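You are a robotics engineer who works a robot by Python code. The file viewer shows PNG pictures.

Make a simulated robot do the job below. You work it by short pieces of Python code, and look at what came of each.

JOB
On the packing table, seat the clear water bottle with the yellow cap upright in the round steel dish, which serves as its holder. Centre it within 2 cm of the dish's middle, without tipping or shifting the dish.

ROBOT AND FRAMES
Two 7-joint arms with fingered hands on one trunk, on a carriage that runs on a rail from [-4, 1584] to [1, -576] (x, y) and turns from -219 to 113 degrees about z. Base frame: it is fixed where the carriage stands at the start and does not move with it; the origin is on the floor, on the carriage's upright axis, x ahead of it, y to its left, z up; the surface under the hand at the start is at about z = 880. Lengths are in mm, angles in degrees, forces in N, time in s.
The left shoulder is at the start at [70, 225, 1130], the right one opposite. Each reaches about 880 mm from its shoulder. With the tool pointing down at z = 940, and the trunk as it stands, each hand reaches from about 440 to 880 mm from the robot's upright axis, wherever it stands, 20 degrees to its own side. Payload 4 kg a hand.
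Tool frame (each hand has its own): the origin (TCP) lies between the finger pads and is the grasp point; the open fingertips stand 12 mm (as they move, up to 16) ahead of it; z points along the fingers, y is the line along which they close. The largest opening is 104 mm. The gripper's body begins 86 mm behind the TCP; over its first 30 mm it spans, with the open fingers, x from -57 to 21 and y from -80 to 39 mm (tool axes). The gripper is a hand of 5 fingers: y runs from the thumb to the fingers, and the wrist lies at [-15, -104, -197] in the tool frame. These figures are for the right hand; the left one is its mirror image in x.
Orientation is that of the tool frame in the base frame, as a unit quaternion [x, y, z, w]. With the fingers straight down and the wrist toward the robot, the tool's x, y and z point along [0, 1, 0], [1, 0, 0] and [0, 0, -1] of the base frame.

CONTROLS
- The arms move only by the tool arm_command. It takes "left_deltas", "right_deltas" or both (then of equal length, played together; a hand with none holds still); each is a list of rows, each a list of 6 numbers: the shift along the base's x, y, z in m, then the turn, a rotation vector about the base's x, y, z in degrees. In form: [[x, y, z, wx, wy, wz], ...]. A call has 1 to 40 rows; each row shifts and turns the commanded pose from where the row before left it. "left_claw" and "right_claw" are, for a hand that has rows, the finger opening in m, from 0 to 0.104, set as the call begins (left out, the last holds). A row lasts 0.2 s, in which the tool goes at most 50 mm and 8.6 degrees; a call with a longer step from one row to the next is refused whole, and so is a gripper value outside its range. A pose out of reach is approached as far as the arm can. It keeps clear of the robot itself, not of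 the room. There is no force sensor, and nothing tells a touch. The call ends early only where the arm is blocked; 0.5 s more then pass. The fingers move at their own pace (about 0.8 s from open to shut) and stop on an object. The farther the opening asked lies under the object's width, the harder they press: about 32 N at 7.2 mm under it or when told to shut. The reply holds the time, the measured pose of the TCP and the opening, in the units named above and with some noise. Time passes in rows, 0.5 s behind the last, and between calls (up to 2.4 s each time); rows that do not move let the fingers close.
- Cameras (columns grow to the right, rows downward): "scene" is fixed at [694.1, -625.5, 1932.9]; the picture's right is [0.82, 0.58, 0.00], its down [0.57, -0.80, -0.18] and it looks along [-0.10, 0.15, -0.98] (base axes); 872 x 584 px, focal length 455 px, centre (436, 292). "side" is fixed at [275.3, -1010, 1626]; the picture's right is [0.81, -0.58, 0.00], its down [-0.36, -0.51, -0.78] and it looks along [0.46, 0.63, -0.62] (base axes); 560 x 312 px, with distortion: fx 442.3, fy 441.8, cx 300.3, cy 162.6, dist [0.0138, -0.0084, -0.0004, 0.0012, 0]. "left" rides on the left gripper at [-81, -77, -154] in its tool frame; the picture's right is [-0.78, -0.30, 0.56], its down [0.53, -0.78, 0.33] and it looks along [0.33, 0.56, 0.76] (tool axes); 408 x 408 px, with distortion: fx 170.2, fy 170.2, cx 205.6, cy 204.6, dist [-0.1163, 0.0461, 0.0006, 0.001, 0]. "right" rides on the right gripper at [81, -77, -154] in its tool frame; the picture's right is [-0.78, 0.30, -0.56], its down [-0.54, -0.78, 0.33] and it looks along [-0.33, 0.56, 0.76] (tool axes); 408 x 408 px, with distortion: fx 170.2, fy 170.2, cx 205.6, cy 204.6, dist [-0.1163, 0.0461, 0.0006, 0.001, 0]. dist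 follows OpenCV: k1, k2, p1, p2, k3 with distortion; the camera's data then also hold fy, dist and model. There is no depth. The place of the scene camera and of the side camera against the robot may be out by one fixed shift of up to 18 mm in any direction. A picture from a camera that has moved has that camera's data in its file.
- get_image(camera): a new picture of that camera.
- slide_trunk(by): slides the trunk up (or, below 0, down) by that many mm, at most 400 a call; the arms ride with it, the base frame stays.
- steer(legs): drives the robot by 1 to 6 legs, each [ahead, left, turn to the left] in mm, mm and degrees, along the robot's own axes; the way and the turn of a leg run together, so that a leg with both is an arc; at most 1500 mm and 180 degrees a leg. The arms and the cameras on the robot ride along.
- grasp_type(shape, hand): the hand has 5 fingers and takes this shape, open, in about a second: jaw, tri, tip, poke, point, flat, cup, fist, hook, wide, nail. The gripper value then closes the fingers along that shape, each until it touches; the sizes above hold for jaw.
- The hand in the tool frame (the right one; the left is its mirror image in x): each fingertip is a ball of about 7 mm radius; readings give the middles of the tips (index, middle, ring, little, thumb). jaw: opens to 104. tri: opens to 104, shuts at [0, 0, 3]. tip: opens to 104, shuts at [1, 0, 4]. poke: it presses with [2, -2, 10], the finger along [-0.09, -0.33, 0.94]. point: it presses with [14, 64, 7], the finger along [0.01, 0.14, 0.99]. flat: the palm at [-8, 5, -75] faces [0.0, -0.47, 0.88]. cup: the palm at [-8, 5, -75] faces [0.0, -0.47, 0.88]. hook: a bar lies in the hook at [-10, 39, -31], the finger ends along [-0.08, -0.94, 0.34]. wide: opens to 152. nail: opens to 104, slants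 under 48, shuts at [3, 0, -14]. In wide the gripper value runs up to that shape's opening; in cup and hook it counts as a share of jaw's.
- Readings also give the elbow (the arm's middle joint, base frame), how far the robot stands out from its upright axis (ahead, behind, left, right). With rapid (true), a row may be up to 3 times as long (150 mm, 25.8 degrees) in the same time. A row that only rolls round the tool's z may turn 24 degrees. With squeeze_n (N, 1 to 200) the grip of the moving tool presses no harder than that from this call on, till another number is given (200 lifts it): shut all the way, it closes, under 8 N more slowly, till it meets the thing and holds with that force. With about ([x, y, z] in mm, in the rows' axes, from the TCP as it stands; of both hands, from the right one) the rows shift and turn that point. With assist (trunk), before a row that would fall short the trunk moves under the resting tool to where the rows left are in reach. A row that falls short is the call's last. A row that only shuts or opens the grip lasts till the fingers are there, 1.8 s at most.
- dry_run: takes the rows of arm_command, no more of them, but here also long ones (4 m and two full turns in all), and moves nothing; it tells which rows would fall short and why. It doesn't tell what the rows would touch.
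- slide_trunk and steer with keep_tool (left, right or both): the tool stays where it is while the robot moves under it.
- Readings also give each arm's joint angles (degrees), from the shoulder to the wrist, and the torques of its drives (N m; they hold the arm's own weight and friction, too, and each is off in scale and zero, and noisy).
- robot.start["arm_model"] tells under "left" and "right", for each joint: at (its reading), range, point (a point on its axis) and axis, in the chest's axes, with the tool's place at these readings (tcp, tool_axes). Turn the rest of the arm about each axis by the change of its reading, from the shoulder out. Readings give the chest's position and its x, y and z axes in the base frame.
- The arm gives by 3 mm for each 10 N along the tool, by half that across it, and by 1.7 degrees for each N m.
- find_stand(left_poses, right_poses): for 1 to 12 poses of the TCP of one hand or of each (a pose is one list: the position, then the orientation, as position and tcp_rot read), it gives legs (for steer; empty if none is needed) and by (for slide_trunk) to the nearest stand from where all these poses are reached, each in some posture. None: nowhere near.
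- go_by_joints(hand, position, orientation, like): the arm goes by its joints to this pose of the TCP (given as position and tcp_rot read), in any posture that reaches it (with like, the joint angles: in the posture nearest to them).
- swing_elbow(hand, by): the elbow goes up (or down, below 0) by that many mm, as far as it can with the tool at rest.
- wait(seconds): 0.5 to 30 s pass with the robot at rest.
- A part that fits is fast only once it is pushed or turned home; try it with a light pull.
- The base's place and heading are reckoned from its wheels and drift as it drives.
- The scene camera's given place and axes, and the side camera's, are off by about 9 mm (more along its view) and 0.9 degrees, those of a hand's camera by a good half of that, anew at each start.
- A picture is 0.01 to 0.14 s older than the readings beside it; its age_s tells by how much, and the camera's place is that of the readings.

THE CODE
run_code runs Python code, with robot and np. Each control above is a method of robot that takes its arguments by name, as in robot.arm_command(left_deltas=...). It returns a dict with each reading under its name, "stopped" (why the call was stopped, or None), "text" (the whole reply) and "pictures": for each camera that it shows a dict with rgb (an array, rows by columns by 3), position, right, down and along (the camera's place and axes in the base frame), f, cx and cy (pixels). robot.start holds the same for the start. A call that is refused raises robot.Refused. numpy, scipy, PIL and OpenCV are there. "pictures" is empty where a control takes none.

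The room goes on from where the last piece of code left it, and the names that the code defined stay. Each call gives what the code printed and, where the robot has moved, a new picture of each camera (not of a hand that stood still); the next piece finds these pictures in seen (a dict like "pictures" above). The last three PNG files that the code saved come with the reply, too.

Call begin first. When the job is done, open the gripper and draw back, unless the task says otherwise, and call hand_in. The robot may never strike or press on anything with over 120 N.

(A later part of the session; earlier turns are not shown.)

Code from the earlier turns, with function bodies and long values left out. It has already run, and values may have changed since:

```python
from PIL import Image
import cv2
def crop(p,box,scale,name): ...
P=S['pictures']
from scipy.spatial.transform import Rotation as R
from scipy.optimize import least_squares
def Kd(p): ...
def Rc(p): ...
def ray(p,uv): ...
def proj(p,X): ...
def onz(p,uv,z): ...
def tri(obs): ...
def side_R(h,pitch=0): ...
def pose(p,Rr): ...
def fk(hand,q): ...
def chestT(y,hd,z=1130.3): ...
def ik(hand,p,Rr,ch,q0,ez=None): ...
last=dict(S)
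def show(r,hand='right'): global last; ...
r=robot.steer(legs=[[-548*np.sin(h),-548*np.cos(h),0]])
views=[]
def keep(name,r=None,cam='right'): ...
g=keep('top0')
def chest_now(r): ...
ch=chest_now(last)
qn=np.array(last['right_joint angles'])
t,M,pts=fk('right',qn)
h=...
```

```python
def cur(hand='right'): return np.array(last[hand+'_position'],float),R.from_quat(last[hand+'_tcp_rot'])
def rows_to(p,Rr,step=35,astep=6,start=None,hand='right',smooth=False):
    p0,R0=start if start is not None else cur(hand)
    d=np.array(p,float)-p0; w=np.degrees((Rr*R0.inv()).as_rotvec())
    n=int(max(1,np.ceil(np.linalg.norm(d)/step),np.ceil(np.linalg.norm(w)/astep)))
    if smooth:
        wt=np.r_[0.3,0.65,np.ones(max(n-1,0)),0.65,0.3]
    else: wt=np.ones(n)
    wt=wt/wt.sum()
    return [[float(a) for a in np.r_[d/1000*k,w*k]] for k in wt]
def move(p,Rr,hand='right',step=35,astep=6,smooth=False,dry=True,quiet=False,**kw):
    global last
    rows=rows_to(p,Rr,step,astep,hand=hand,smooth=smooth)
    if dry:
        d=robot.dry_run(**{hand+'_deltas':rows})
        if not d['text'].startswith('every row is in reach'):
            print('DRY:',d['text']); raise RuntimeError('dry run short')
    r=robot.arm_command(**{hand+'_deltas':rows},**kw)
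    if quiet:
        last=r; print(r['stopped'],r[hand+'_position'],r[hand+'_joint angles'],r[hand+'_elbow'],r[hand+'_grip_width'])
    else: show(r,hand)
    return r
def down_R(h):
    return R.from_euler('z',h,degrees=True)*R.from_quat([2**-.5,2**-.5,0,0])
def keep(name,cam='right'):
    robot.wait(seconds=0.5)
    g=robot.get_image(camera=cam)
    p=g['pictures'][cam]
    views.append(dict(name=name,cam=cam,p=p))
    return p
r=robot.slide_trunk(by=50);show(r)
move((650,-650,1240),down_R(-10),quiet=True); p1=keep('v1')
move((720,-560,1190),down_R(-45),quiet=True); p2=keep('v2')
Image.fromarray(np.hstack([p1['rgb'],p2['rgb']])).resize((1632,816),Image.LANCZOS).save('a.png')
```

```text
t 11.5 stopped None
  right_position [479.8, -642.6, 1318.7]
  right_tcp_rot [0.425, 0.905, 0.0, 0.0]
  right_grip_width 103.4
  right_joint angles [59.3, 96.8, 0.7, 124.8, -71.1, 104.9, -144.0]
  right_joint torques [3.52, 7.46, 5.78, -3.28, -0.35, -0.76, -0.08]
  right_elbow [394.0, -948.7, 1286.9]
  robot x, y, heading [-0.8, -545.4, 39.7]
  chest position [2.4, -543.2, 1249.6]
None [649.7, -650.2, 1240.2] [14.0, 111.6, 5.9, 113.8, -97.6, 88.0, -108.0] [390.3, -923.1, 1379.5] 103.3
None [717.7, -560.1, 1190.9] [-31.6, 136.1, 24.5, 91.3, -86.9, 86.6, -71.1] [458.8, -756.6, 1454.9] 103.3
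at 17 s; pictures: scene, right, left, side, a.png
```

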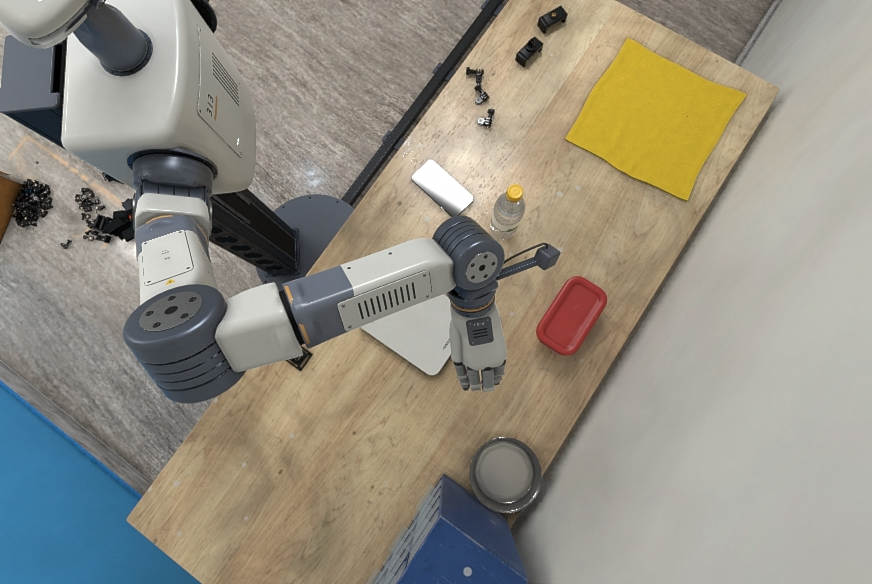

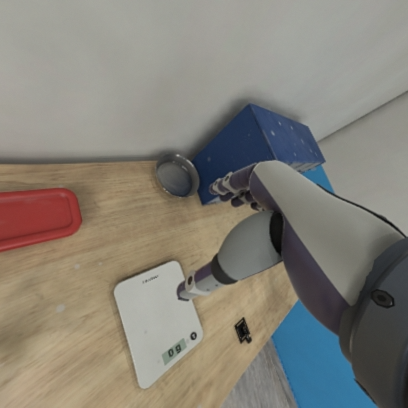

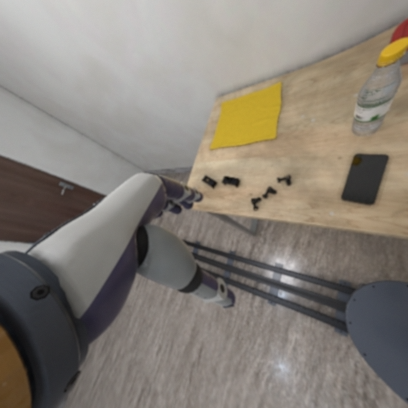

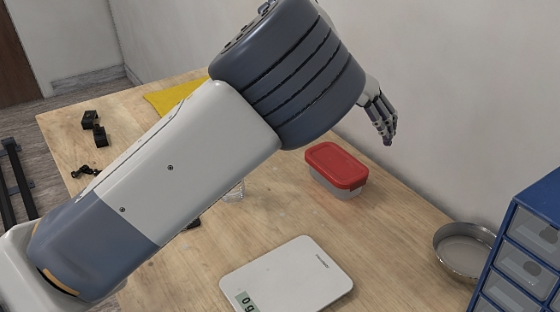

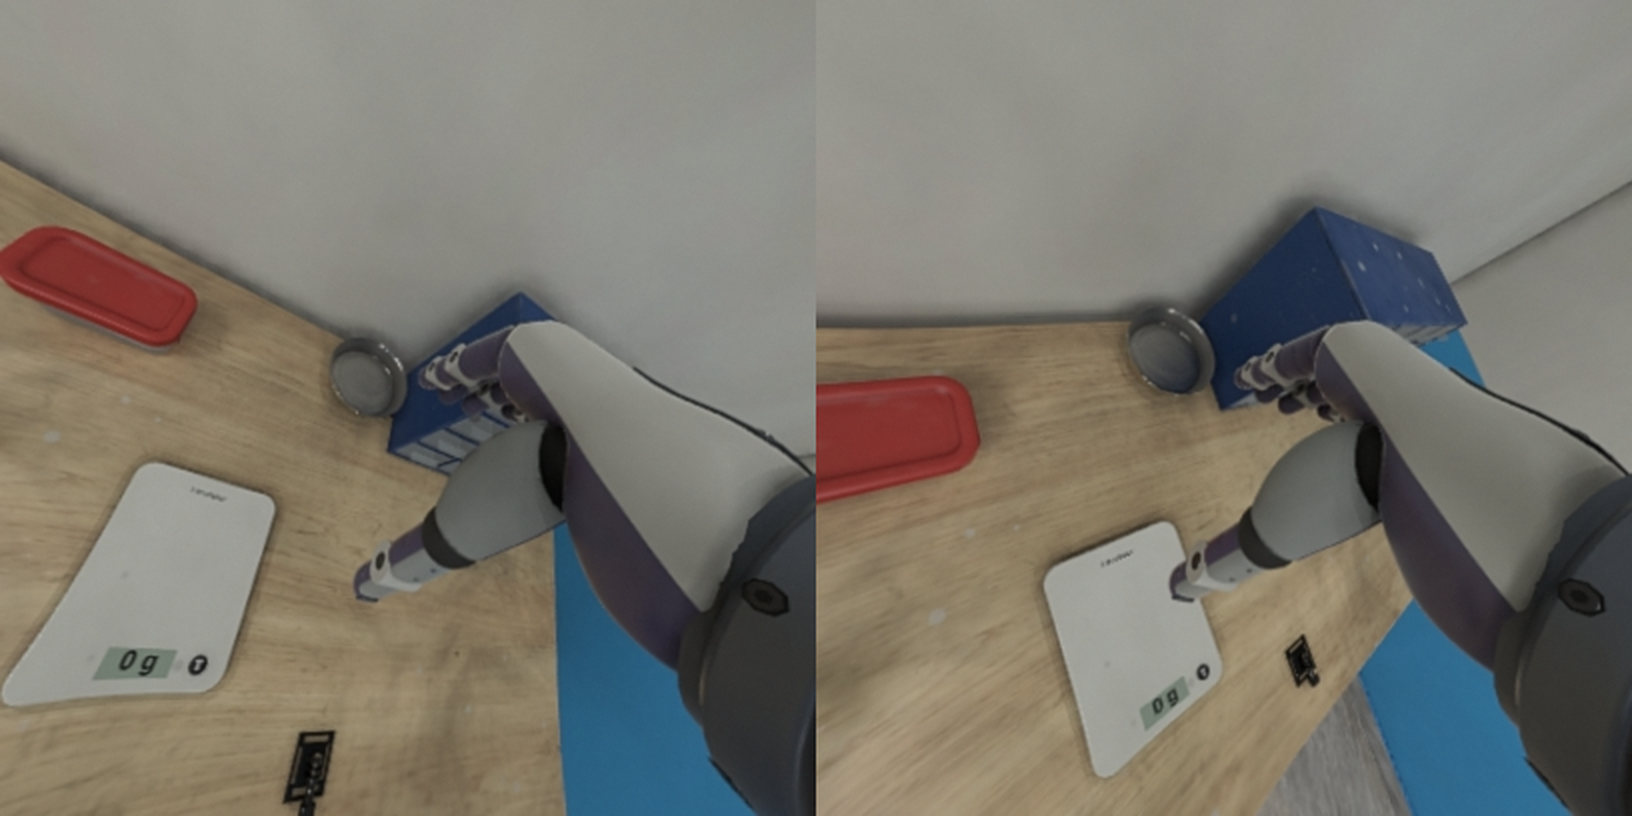

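```python
move((790,-600,1060),down_R(-35),quiet=True); p1=keep('v3')
move((660,-720,1020),down_R(5),quiet=True); p2=keep('v4')
Image.fromarray(np.hstack([p1['rgb'],p2['rgb']])).resize((1632,816),Image.LANCZOS).save('a.png')
```

```text
None [791.9, -600.1, 1056.6] [-46.2, 129.0, 20.3, 85.5, -99.0, 65.8, -76.7] [497.4, -764.1, 1388.1] 103.3
None [659.3, -720.2, 1022.1] [14.5, 121.0, -46.1, 120.0, -122.8, 32.4, -99.7] [369.5, -919.8, 1409.5] 103.3
at 21 s; pictures: scene, right, side, a.png
```

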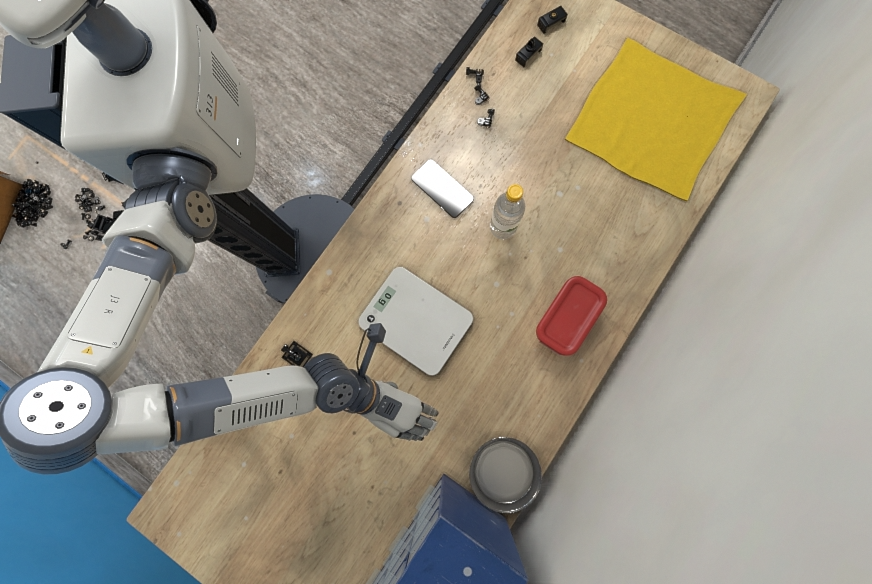

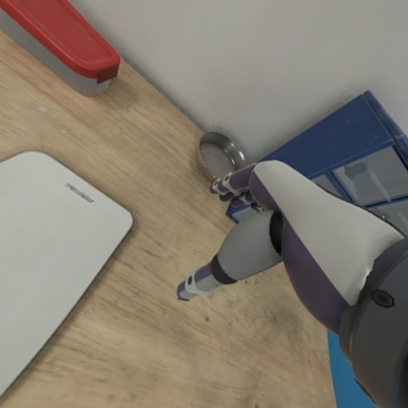

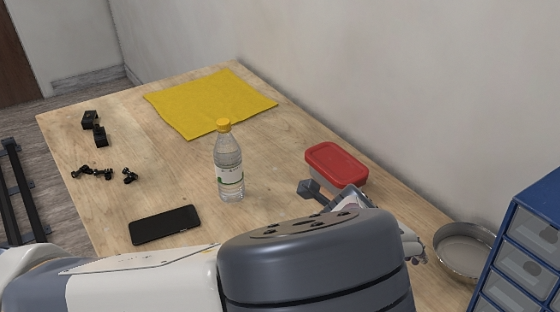

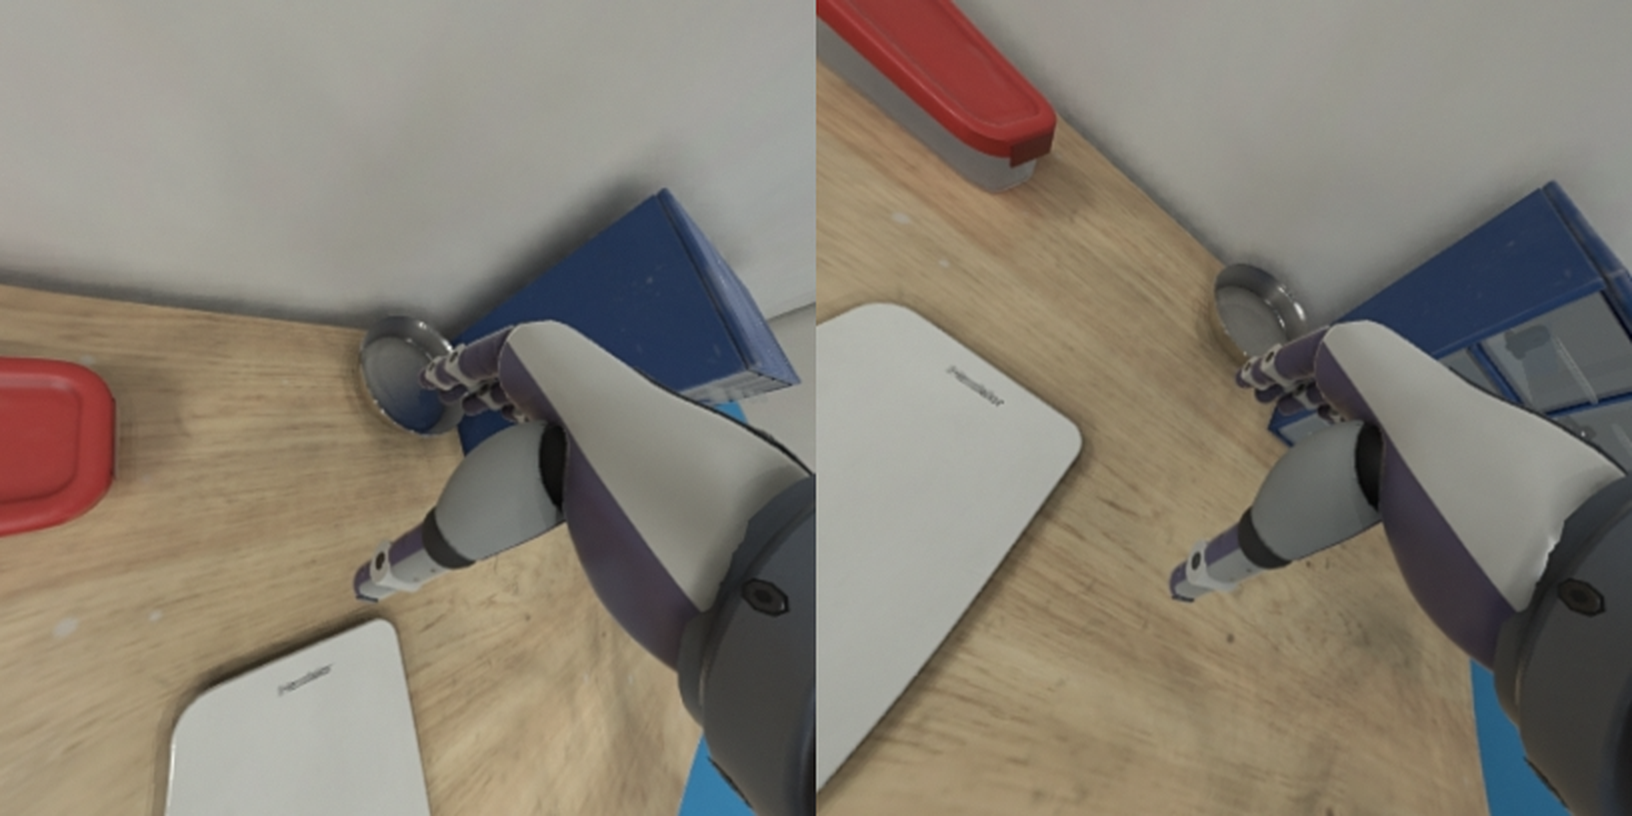

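```python
move((740,-670,1020),down_R(-35),quiet=True); p0=keep('v5')
move((560,-520,1080),down_R(15),quiet=True); p1=keep('v6')
move((660,-470,1060),down_R(60),quiet=True); p2=keep('v7')
Image.fromarray(np.hstack([p1['rgb'],p2['rgb']])).resize((1632,816),Image.LANCZOS).save('a.png')
Image.fromarray(p0['rgb']).resize((1224,1224),Image.LANCZOS).save('b.png')
```

```text
None [740.1, -670.1, 1021.9] [-35.7, 111.1, 15.5, 100.9, -115.5, 72.3, -73.4] [471.4, -856.1, 1340.6] 103.3
None [559.8, -519.4, 1078.6] [-21.8, 113.0, 18.5, 135.7, -117.6, 67.4, -89.1] [450.5, -869.4, 1376.3] 103.3
None [662.2, -471.6, 1060.9] [-38.4, 115.6, 25.2, 104.4, -78.7, 33.7, -172.1] [478.2, -833.9, 1359.8] 103.3
at 29 s; pictures: scene, right, side, a.png, b.png
```

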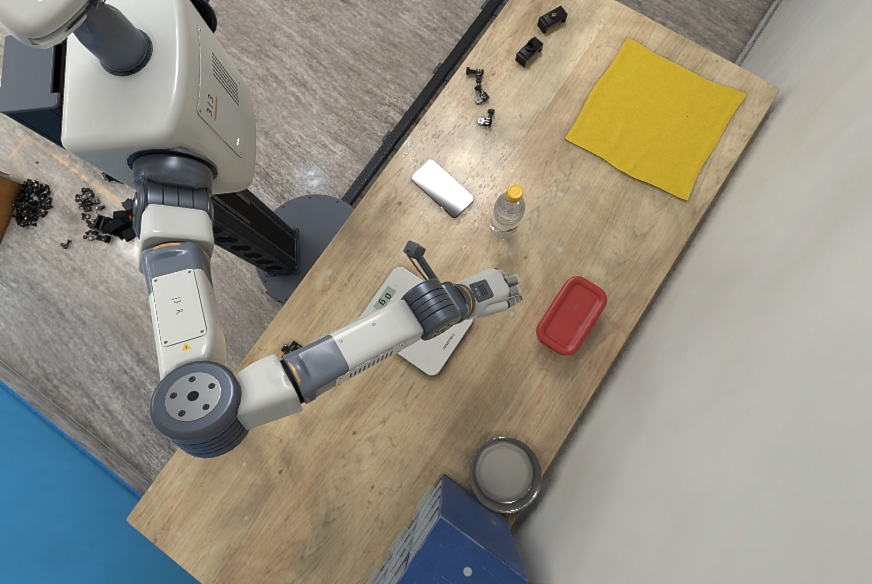

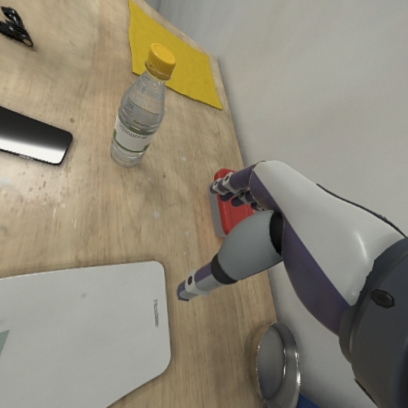

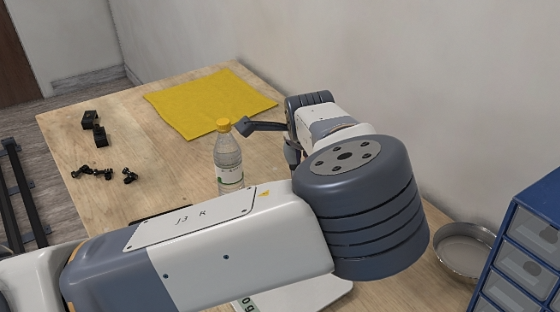

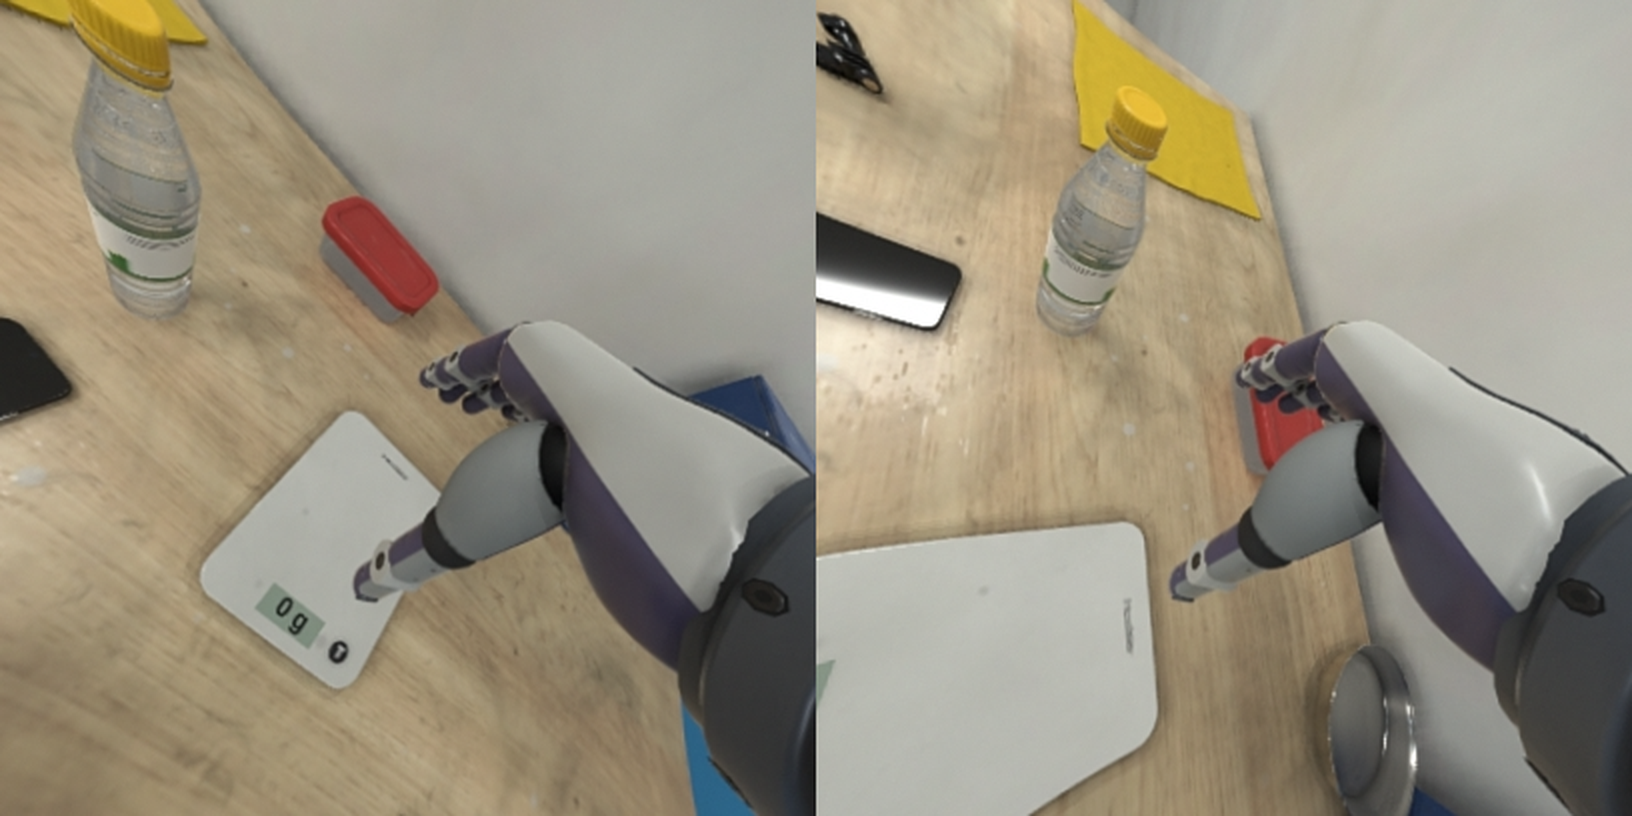

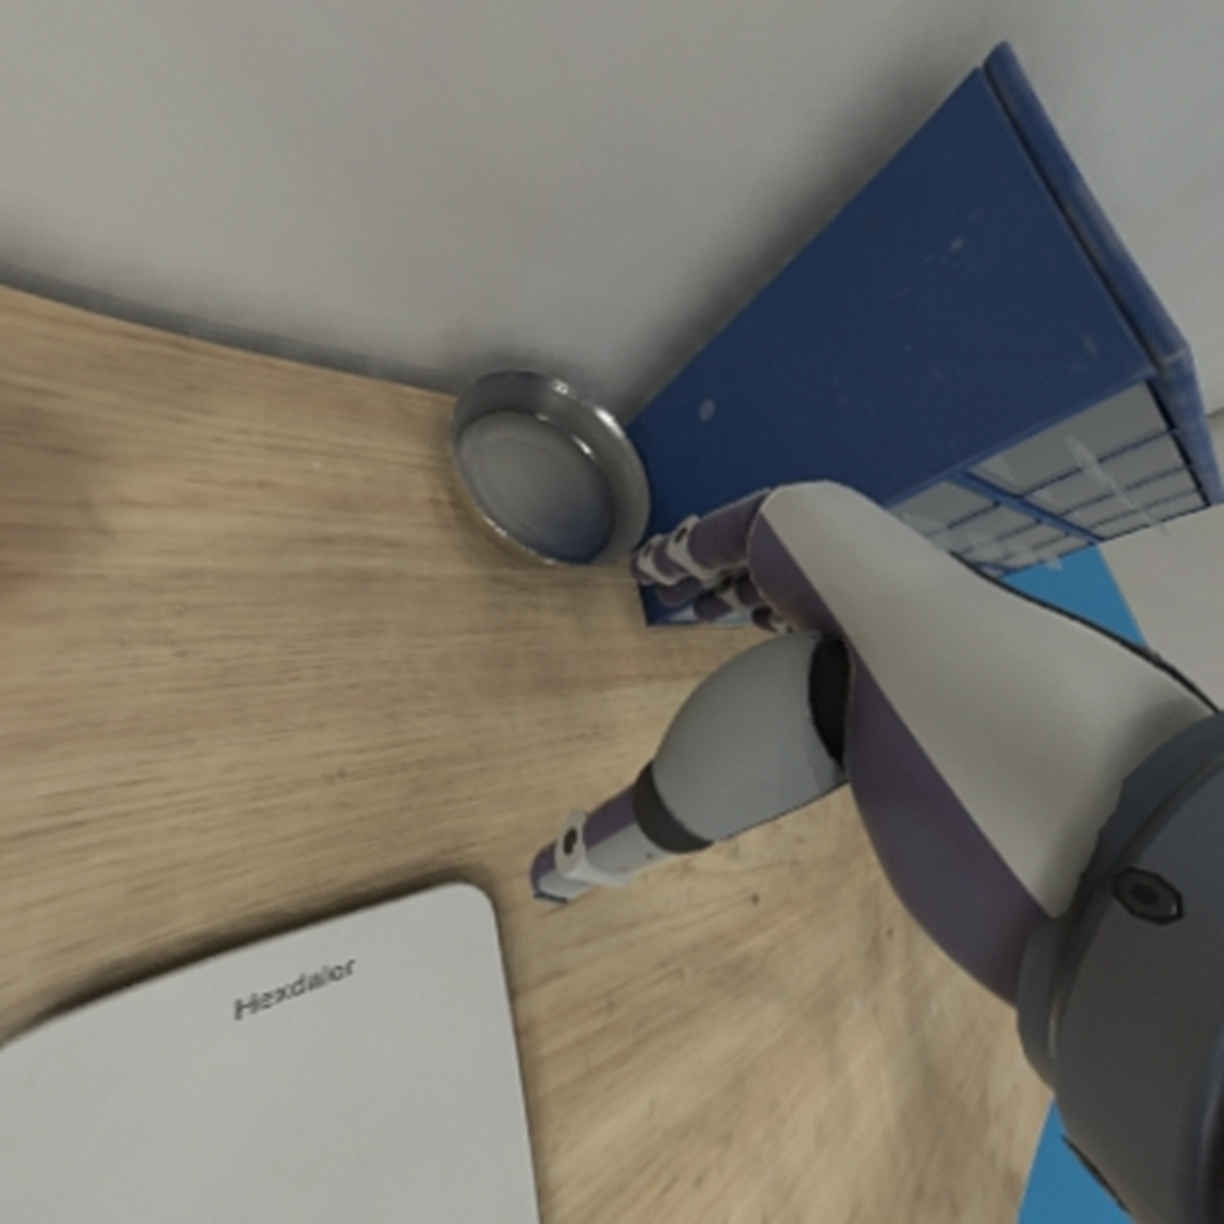

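```python
gx=np.arange(300,1020,1.5);gy=np.arange(-1000,150,1.5)
GX,GY=np.meshgrid(gx,gy,indexing='ij')
def projfast(p,X):
    K,d=Kd(p);c=(X-p['position'])@Rc(p).T
    x=c[...,0]/c[...,2];y=c[...,1]/c[...,2];r2=x*x+y*y
    k=1+d[0]*r2+d[1]*r2*r2+d[4]*r2**3
    u=K[0,0]*(x*k+2*d[2]*x*y+d[3]*(r2+2*x*x))+K[0,2]
    v=K[1,1]*(y*k+d[2]*(r2+2*y*y)+2*d[3]*x*y)+K[1,2]
    bad=(c[...,2]<=1)|(r2>3.2)
    return np.stack([np.where(bad,-99,u),np.where(bad,-99,v)],-1)
handmask=np.zeros((408,408),np.uint8)
cv2.fillPoly(handmask,[np.array([(203,185),(255,155),(285,156),(408,225),(408,408),(340,408),(332,335),(285,285),(275,270),(235,290),(178,306),(171,288),(210,252),(222,228),(235,213),(212,203)],np.int32)],1)
def woodmask(p,cam):
    im=cv2.GaussianBlur(p['rgb'],(0,0),1.0).astype(float)
    Rr,G,B=im[...,0],im[...,1],im[...,2]
    m=(Rr-B>14)&(Rr>75)&(B/Rr>0.45)&(G/Rr>0.72)
    m=cv2.morphologyEx(m.astype(np.uint8),cv2.MORPH_CLOSE,np.ones((5,5),np.uint8))
    if cam=='right': m[handmask>0]=0
    if cam=='left': m[handmask[:,::-1]>0]=0
    return cv2.erode(m,np.ones((5,5),np.uint8))
def rect(p,cam,z):
    uv=projfast(p,np.stack([GX,GY,np.full_like(GX,z)],-1)).astype(np.float32)
    im=cv2.remap(p['rgb'],uv[...,0],uv[...,1],cv2.INTER_CUBIC)
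    m=cv2.remap(woodmask(p,cam),uv[...,0],uv[...,1],cv2.INTER_NEAREST)
    m[(GX<335)|(GX>985)]=0
    return im,m
def adj(p,x,world=False):
    q=dict(p);M=Rc(p)
    U,_,Vt=np.linalg.svd(M);M=U@Vt
    q['position']=np.array(p['position'])+M.T@x[:3]
    M2=R.from_rotvec(np.radians(x[3:6])).as_matrix()@M
    q['right'],q['down'],q['along']=M2
    return q
scene0=robot.get_image(camera='scene')['pictures']['scene']
allv=[dict(name='scene',cam='scene',p=P['scene']),dict(name='side',cam='side',p=P['side'])]+[v for v in views if v['cam']=='right']
ims=[rect(v['p'],v['cam'],880) for v in allv]
tile=[(im*(0.5+0.5*m[...,None])).astype(np.uint8) for im,m in ims]
Image.fromarray(np.vstack([np.hstack(tile[0:2]),np.hstack(tile[2:4]),np.hstack(tile[8:10])])).save('a.png')
```

```text
at 29 s; pictures: a.png
```

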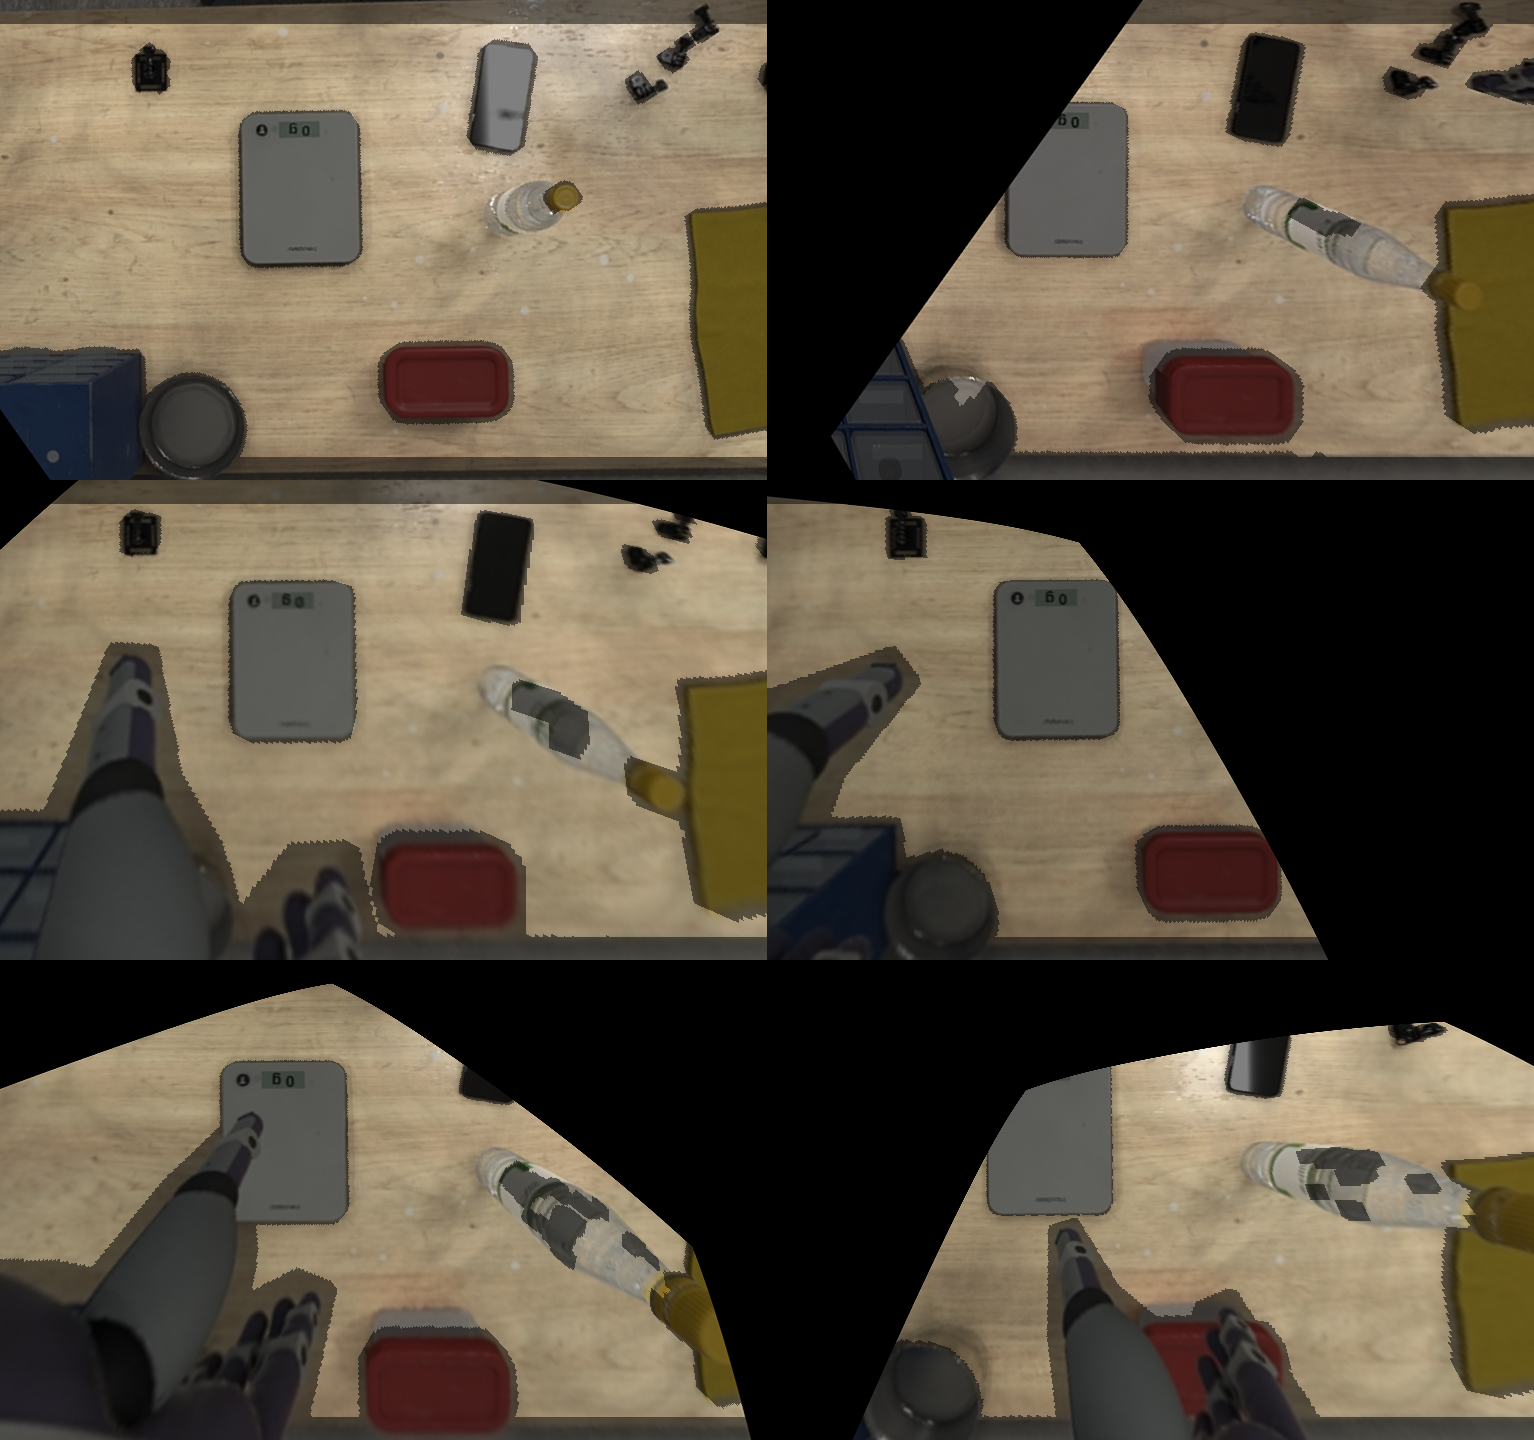

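```python
def hp(im,m):
    g=np.log(im.astype(np.float32).mean(-1)+10);m=m.astype(np.float32)
    a=cv2.GaussianBlur(g*m,(0,0),1.3)/(cv2.GaussianBlur(m,(0,0),1.3)+1e-4)
    b=cv2.GaussianBlur(g*m,(0,0),6)/(cv2.GaussianBlur(m,(0,0),6)+1e-4)
    return ((a-b)*m).astype(np.float32)
def match(cams,z,Sr=18,W=18,thr=0.6):
    rs=[rect(p,v['cam'],z) for p,v in zip(cams,allv)]
    H=[hp(*r) for r in rs]
    tracks=[]
    for i in range(W+Sr,len(gx)-W-Sr,16):
        for j in range(W+Sr,len(gy)-W-Sr,16):
            if rs[0][1][i-W:i+W+1,j-W:j+W+1].mean()<0.97: continue
            T=H[0][i-W:i+W+1,j-W:j+W+1]
            ob=[(0,projfast(cams[0],np.array([gx[i],gy[j],z])))]
            for k in range(1,len(cams)):
                if rs[k][1][i-W:i+W+1,j-W:j+W+1].mean()<0.9: continue
                c=cv2.matchTemplate(H[k][i-W-Sr:i+W+Sr+1,j-W-Sr:j+W+Sr+1],T,cv2.TM_CCOEFF_NORMED)
                a,b=np.unravel_index(c.argmax(),c.shape)
                if c[a,b]<thr or min(a,b)==0 or max(a,b)==2*Sr: continue
                cb=2*c[a,b]-c[a,b-1]-c[a,b+1];ca=2*c[a,b]-c[a-1,b]-c[a+1,b]
                if cb<0.012: continue
                da=(c[a+1,b]-c[a-1,b])/2/ca;db=(c[a,b+1]-c[a,b-1])/2/cb
                ob.append((k,projfast(cams[k],np.array([gx[i]+1.5*(a-Sr+da),gy[j]+1.5*(b-Sr+db),z]))))
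            if len(ob)>1: tracks.append(ob)
    return tracks
def norm_pts(p,uv):
    K,d=Kd(p);n=cv2.undistortPointsIter(np.array(uv,float)[:,None],K,d,None,None,(3,100,1e-9))[:,0]
    return np.c_[n,np.ones(len(n))]
def cams_of(x):
    out=[]
    for k,v in enumerate(allv):
        if k==0: out.append(adj(v['p'],x[0:6]))
        elif k==1: out.append(adj(v['p'],x[6:12]))
        else: out.append(adj(v['p'],x[12:18]+x[19+6*(k-2):25+6*(k-2)]))
    return out
def solve(tracks,x0,extra=[]):
    per={}
    for t in tracks:
        for k,uv in t[1:]: per.setdefault(k,[]).append((t[0][1],uv))
    per={k:(norm_pts(allv[0]['p'],[a for a,b in l]),np.array([b for a,b in l])) for k,l in per.items()}
    nv=len(allv)-2
    def f(x,rep=False):
        cs=cams_of(x);z=880+x[18];e=[]
        for k,(n0,uv) in per.items():
            v=n0@Rc(cs[0]);X=cs[0]['position']+v*((z-cs[0]['position'][2])/v[:,2])[:,None]
            ee=(projfast(cs[k],X)-uv);e.append(ee.ravel()/0.5)
            if rep: print(allv[k]['name'],len(uv),np.median(np.linalg.norm(ee,axis=1)).round(2))
        for ob in extra:
            A=np.zeros((3,3));b=np.zeros(3)
            for k,uv in ob:
                o,v=ray(cs[k],uv);M=np.eye(3)-np.outer(v,v);w=cs[k]['f']**2/np.sum((o-np.array([750,-550,1000]))**2);A+=M*w;b+=M@o*w
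            X=np.linalg.solve(A,b);ee=np.array([projfast(cs[k],X)-uv for k,uv in ob]);e.append(ee.ravel()/0.5)
            if rep: print(X.round(1),np.linalg.norm(ee,axis=1).round(1))
        e=np.concatenate(e);e=np.sign(e)*np.sqrt(np.log1p(e*e))
        pr=np.r_[x[0:12]/np.tile([15,15,15,1,1,1],2),x[12:18]/[3,3,3,.4,.4,.4],x[18]/5,x[19:]/np.tile([.5,.5,.5,.08,.08,.08],nv)]
        return np.r_[e*0.6,pr]
    s=least_squares(f,x0,x_scale='jac',max_nfev=40);f(s.x,True)
    return s.x
x=np.zeros(19+6*(len(allv)-2))
tr=match(cams_of(x),880);x=solve(tr,x);print(x[:19])
tr=match(cams_of(x),880+x[18],Sr=5,thr=0.55);x=solve(tr,x);print(x[:19]);print(x[19:].reshape(-1,6))
```

```text
v1 236 0.1
v2 185 0.14
top0 401 0.13
v6 281 0.17
side 326 0.11
v3 122 0.12
v7 269 0.23
v5 122 0.17
v4 176 0.19
[ 6.    1.36 -1.51  0.42  1.77 -1.05 12.03  5.43 -5.23 -0.25  0.17  0.43  2.7   3.4   4.1   0.41 -0.39  0.06  7.25]
v1 237 0.12
v2 204 0.13
v3 178 0.09
v5 167 0.09
top0 429 0.12
v6 281 0.11
side 349 0.07
v7 261 0.18
v4 171 0.11
[ 6.91  2.47 -1.18  0.37  1.83 -1.06 12.18  5.15 -4.99 -0.24  0.17  0.42  2.75  3.46  4.18  0.41 -0.4   0.07  7.43]
[[ 0.16  0.31  0.03  0.08 -0.02  0.04]
 [ 0.24 -0.14 -0.3   0.02 -0.04 -0.04]
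 [ 0.17  0.62 -0.17  0.15 -0.05 -0.02]
 [-0.22 -0.48 -0.06 -0.08  0.03 -0.  ]
 [ 0.05  0.15 -0.93 -0.03  0.05 -0.04]
 [ 0.11 -0.16  0.21 -0.05 -0.   -0.03]
 [-0.06 -0.12  0.99 -0.09 -0.02  0.08]
 [-0.38 -0.07  0.33  0.02  0.04  0.03]]
at 29 s; pictures: none, as the robot has not moved
```

```python
move((640,-540,1200),down_R(45),quiet=True)
ch=chest_now(last)
for p,h,pt in(((660,-500,1180),60,20),((598,-353,1000),80,0),((615,-255,1000),80,0),((615,-255,1100),80,0),((780,-550,1100),40,0),((935,-710,1100),5,0),((935,-710,1000),5,0),((935,-710,1000),-5,0),((835,-710,1000),0,0)):
    for ez in(1180,1250):
      q,e,pts=ik('right',np.array(p),side_R(h,pt),ch,np.array([75,60,-90,100,-10,-70,-155.]),ez)
      print(p,h,q.round(0),round(e,1),pts[3].round(0),pts[5].round(0))
qt,e,pts=ik('right',np.array((660,-500,1180)),side_R(60,20),ch,np.array([75,60,-90,100,-10,-70,-155.]),1250)
qn=np.array(last['right_joint angles'])
for s in np.linspace(0,1,9):
    t,M,pts=fk('right',qn+(qt-qn)*s);print((ch[1]@t+ch[0]).round(),(ch[1]@pts[3]+ch[0]).round(),(ch[1]@pts[5]+ch[0]).round())
```

```text
None [639.6, -540.7, 1199.2] [-4.4, 105.7, 19.2, 111.2, -83.7, 62.5, -156.7] [426.2, -906.3, 1348.1] 103.3
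(660, -500, 1180) 60 [ 131.   76. -147.  136.    2.  -75. -172.] 54.2 [ 471. -872. 1299.] [ 461. -569. 1196.]
(660, -500, 1180) 60 [ 131.   76. -147.  136.    2.  -75. -172.] 54.2 [ 471. -872. 1299.] [ 461. -569. 1196.]
(598, -353, 1000) 80 [  71.   59. -119.  113.  -48.  -69. -141.] 0.0 [ 515. -778. 1180.] [ 461. -529.  985.]
(598, -353, 1000) 80 [  91.   48. -147.  113.  -41.  -81. -129.] 0.0 [ 538. -710. 1238.] [ 461. -529.  985.]
(615, -255, 1000) 80 [  76.   43. -121.  100.  -37.  -69. -141.] 0.0 [ 532. -680. 1180.] [ 478. -431.  985.]
(615, -255, 1000) 80 [  93.   30. -147.  100.  -26.  -79. -124.] 0.0 [ 533. -604. 1249.] [ 478. -431.  985.]
(615, -255, 1100) 80 [  72.   52.  -98.  112.  -28.  -61. -162.] 0.0 [ 527. -733. 1180.] [ 478. -431. 1085.]
(615, -255, 1100) 80 [  92.   47. -124.  112.  -25.  -68. -147.] 0.0 [ 539. -699. 1250.] [ 478. -431. 1085.]
(780, -550, 1100) 40 [  35.   77.  -58.  111.  -24.  -71. -163.] 0.0 [ 456. -884. 1180.] [ 562. -597. 1085.]
(780, -550, 1100) 40 [  97.   76. -128.  111.  -19.  -77. -149.] 0.0 [ 483. -860. 1250.] [ 562. -597. 1085.]
(935, -710, 1100) 5 [  60.   67.  -76.   72.  -11.  -77. -163.] 0.0 [ 497. -822. 1180.] [ 729. -623. 1085.]
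(935, -710, 1100) 5 [  94.   64. -128.   72.    6.  -78. -147.] 0.0 [ 516. -797. 1250.] [ 729. -623. 1085.]
(935, -710, 1000) 5 [  71.   57. -113.   59.    1.  -75. -140.] 0.0 [ 519. -766. 1180.] [ 729. -623.  985.]
(935, -710, 1000) 5 [  86.   50. -147.   59.   18.  -73. -127.] 0.1 [ 535. -723. 1220.] [ 729. -623.  985.]
(935, -710, 1000) -5 [  75.   49. -122.   50.   15.  -80. -140.] 0.0 [ 529. -720. 1180.] [ 748. -589.  985.]
(935, -710, 1000) -5 [  84.   43. -147.   50.   32.  -76. -132.] 0.1 [ 537. -686. 1206.] [ 747. -589.  985.]
(835, -710, 1000) 0 [  64.   66. -103.   84.   -3.  -97. -143.] 0.0 [ 499. -819. 1180.] [ 638. -606.  985.]
(835, -710, 1000) 0 [  92.   57. -147.   84.   17.  -95. -125.] 0.0 [ 528. -762. 1243.] [ 638. -606.  985.]
[ 640. -540. 1199.] [ 428. -906. 1348.] [ 576. -626. 1396.]
[ 616. -501. 1196.] [ 415. -926. 1324.] [ 576. -650. 1358.]
[ 597. -461. 1213.] [ 412. -935. 1296.] [ 571. -657. 1317.]
[ 589. -429. 1240.] [ 417. -934. 1271.] [ 561. -647. 1279.]
[ 593. -407. 1260.] [ 429. -924. 1253.] [ 545. -625. 1249.]
[ 607. -395. 1262.] [ 444. -909. 1246.] [ 524. -599. 1227.]
[ 624. -393. 1240.] [ 459. -893. 1253.] [ 500. -578. 1212.]
[ 642. -414. 1201.] [ 469. -879. 1271.] [ 478. -567. 1202.]
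[ 657. -468. 1160.] [ 471. -872. 1299.] [ 461. -569. 1196.]
at 31 s; pictures: scene, right, side
```

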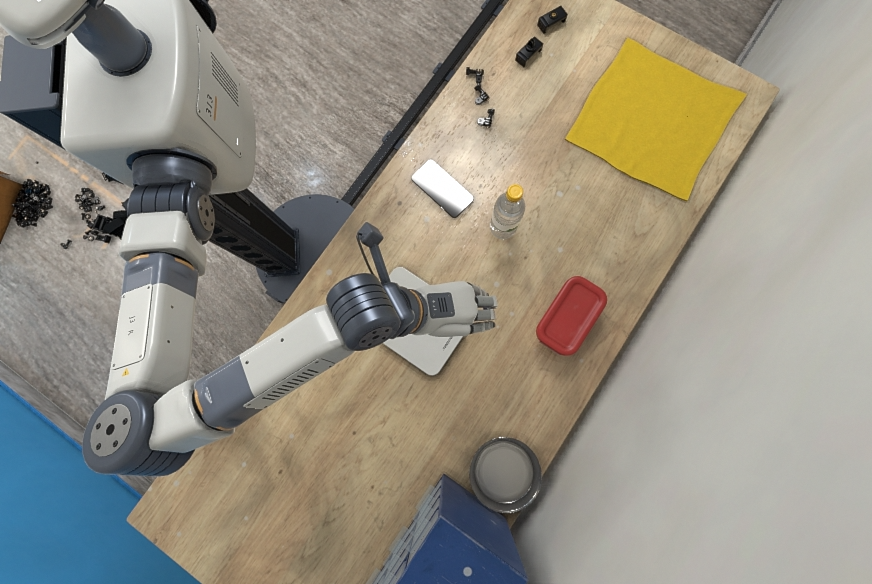

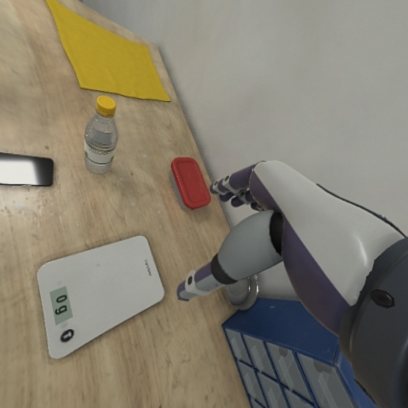

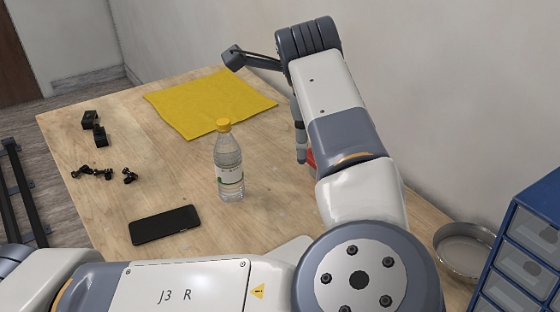

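```python
keep('v8')
tp,tR=np.array((730,-540,1110.)),side_R(50,0)
qt,e,pts=ik('right',tp,tR,ch,np.array([75,60,-90,100,-10,-70,-155.]),1215);print(qt,e)
for s in np.linspace(0,1,9):
    t,M,pts=fk('right',qn+(qt-qn)*s);print((ch[1]@t+ch[0]).round(),(ch[1]@pts[3]+ch[0]).round(),(ch[1]@pts[5]+ch[0]).round())
```

```text
[  32.69   84.71  -60.36  120.52  -28.45  -66.44 -157.03] 0.00155894843918142
[ 640. -540. 1199.] [ 428. -906. 1348.] [ 576. -626. 1396.]
[ 631. -499. 1187.] [ 425. -914. 1331.] [ 585. -637. 1357.]
[ 627. -466. 1187.] [ 424. -920. 1314.] [ 589. -645. 1316.]
[ 633. -445. 1196.] [ 424. -924. 1296.] [ 588. -649. 1276.]
[ 650. -438. 1204.] [ 425. -926. 1279.] [ 583. -650. 1235.]
[ 674. -447. 1202.] [ 428. -925. 1262.] [ 574. -647. 1196.]
[ 701. -469. 1186.] [ 431. -922. 1245.] [ 561. -641. 1160.]
[ 722. -501. 1154.] [ 436. -917. 1230.] [ 543. -633. 1126.]
[ 730. -540. 1110.] [ 441. -910. 1215.] [ 523. -624. 1095.]
at 31 s; pictures: scene, side
```

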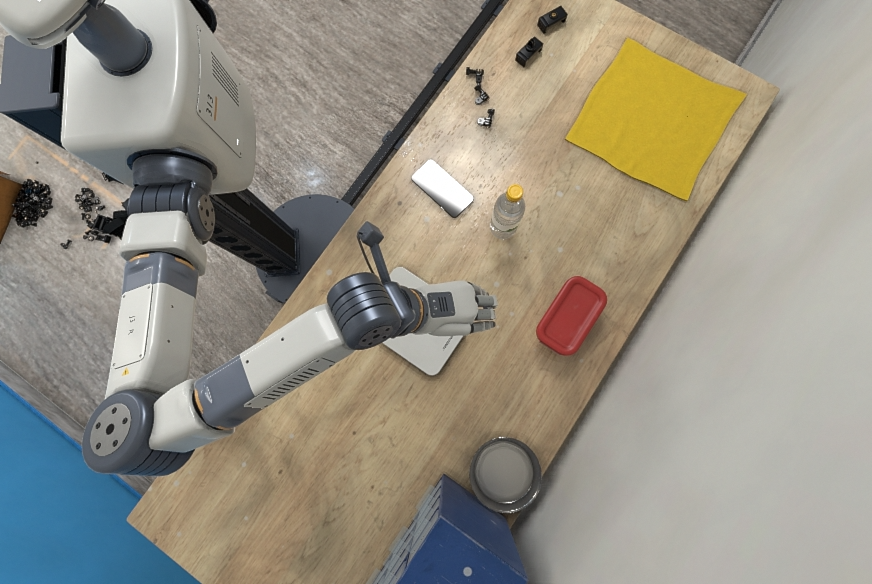

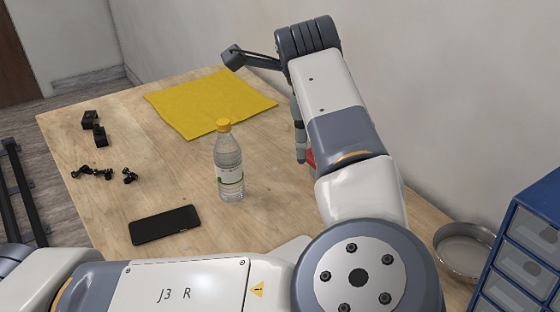

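```python
r=robot.go_by_joints(hand='right',position=tp.tolist(),orientation=tR.as_quat().tolist(),like=qt.tolist());show(r)
p=keep('s1')
```

```text
t 34.6 stopped None
  right_position [730.5, -541.1, 1109.7]
  right_tcp_rot [0.643, 0.298, 0.639, -0.297]
  right_grip_width 103.3
  right_joint angles [28.4, 84.4, -55.8, 120.4, -28.3, -66.2, -157.5]
  right_joint torques [10.28, 13.33, 9.59, 2.04, -0.77, -0.53, -0.12]
  right_elbow [443.1, -910.2, 1214.9]
  robot x, y, heading [-0.8, -545.4, 39.7]
  chest position [2.5, -543.9, 1252.9]
at 35 s; pictures: scene, right, side
```

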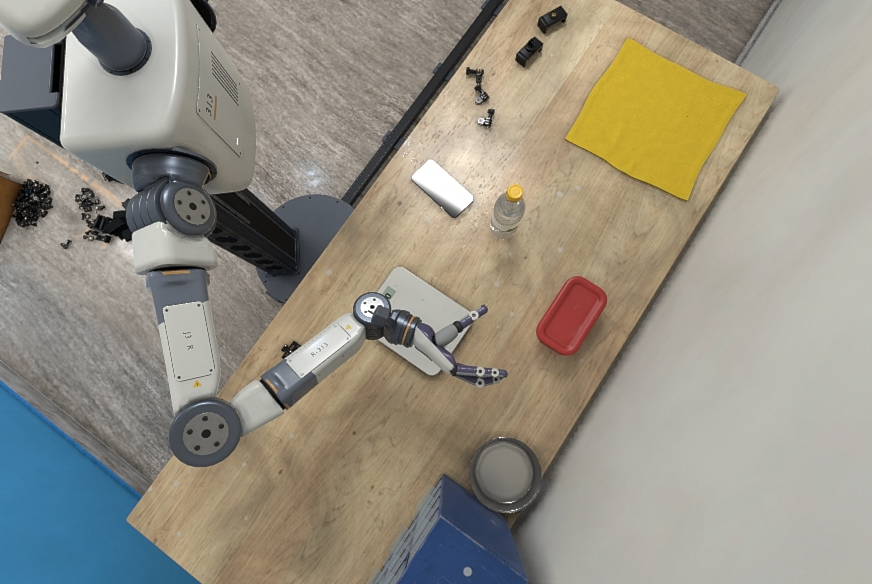

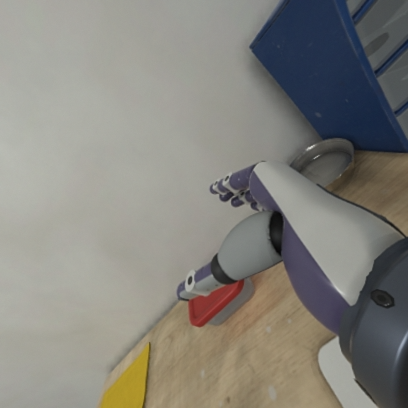

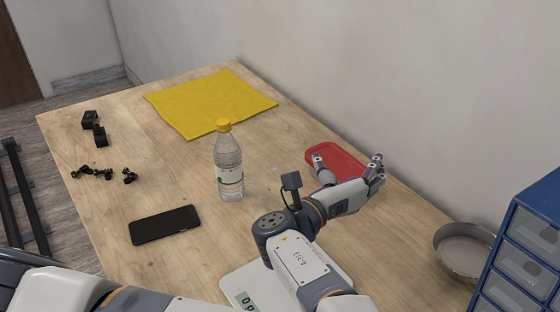

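```python
scn=[]
def keepscene():
    g=robot.wait(seconds=0.5)
    scn.append(dict(scene=robot.get_image(camera='scene')['pictures']['scene'],side=robot.get_image(camera='side')['pictures']['side'],pos=np.array(g['right_position']),rot=R.from_quat(g['right_tcp_rot']),tips=np.array(g['right_fingertips'])))
keepscene()
move((790,-600,1030),side_R(10),quiet=True);p1=keep('s2');keepscene()
move((700,-500,1040),side_R(60),quiet=True);keep('s3')
move((585,-400,1020),side_R(80),quiet=True);p2=keep('s4');keepscene()
Image.fromarray(np.hstack([p1['rgb'],p2['rgb']])).resize((1632,816),Image.LANCZOS).save('a.png')
```

```text
None [788.6, -598.4, 1029.9] [33.7, 59.6, -57.3, 96.9, -26.0, -99.2, -165.3] [467.2, -818.6, 1103.0] 103.3
None [700.8, -500.6, 1039.1] [26.8, 77.8, -63.5, 114.4, -43.8, -60.6, -148.8] [445.9, -894.8, 1176.0] 103.3
None [584.0, -399.6, 1020.3] [25.4, 69.5, -66.5, 120.6, -55.2, -53.5, -153.3] [450.0, -869.1, 1132.4] 103.3
at 44 s; pictures: scene, right, side, a.png
```

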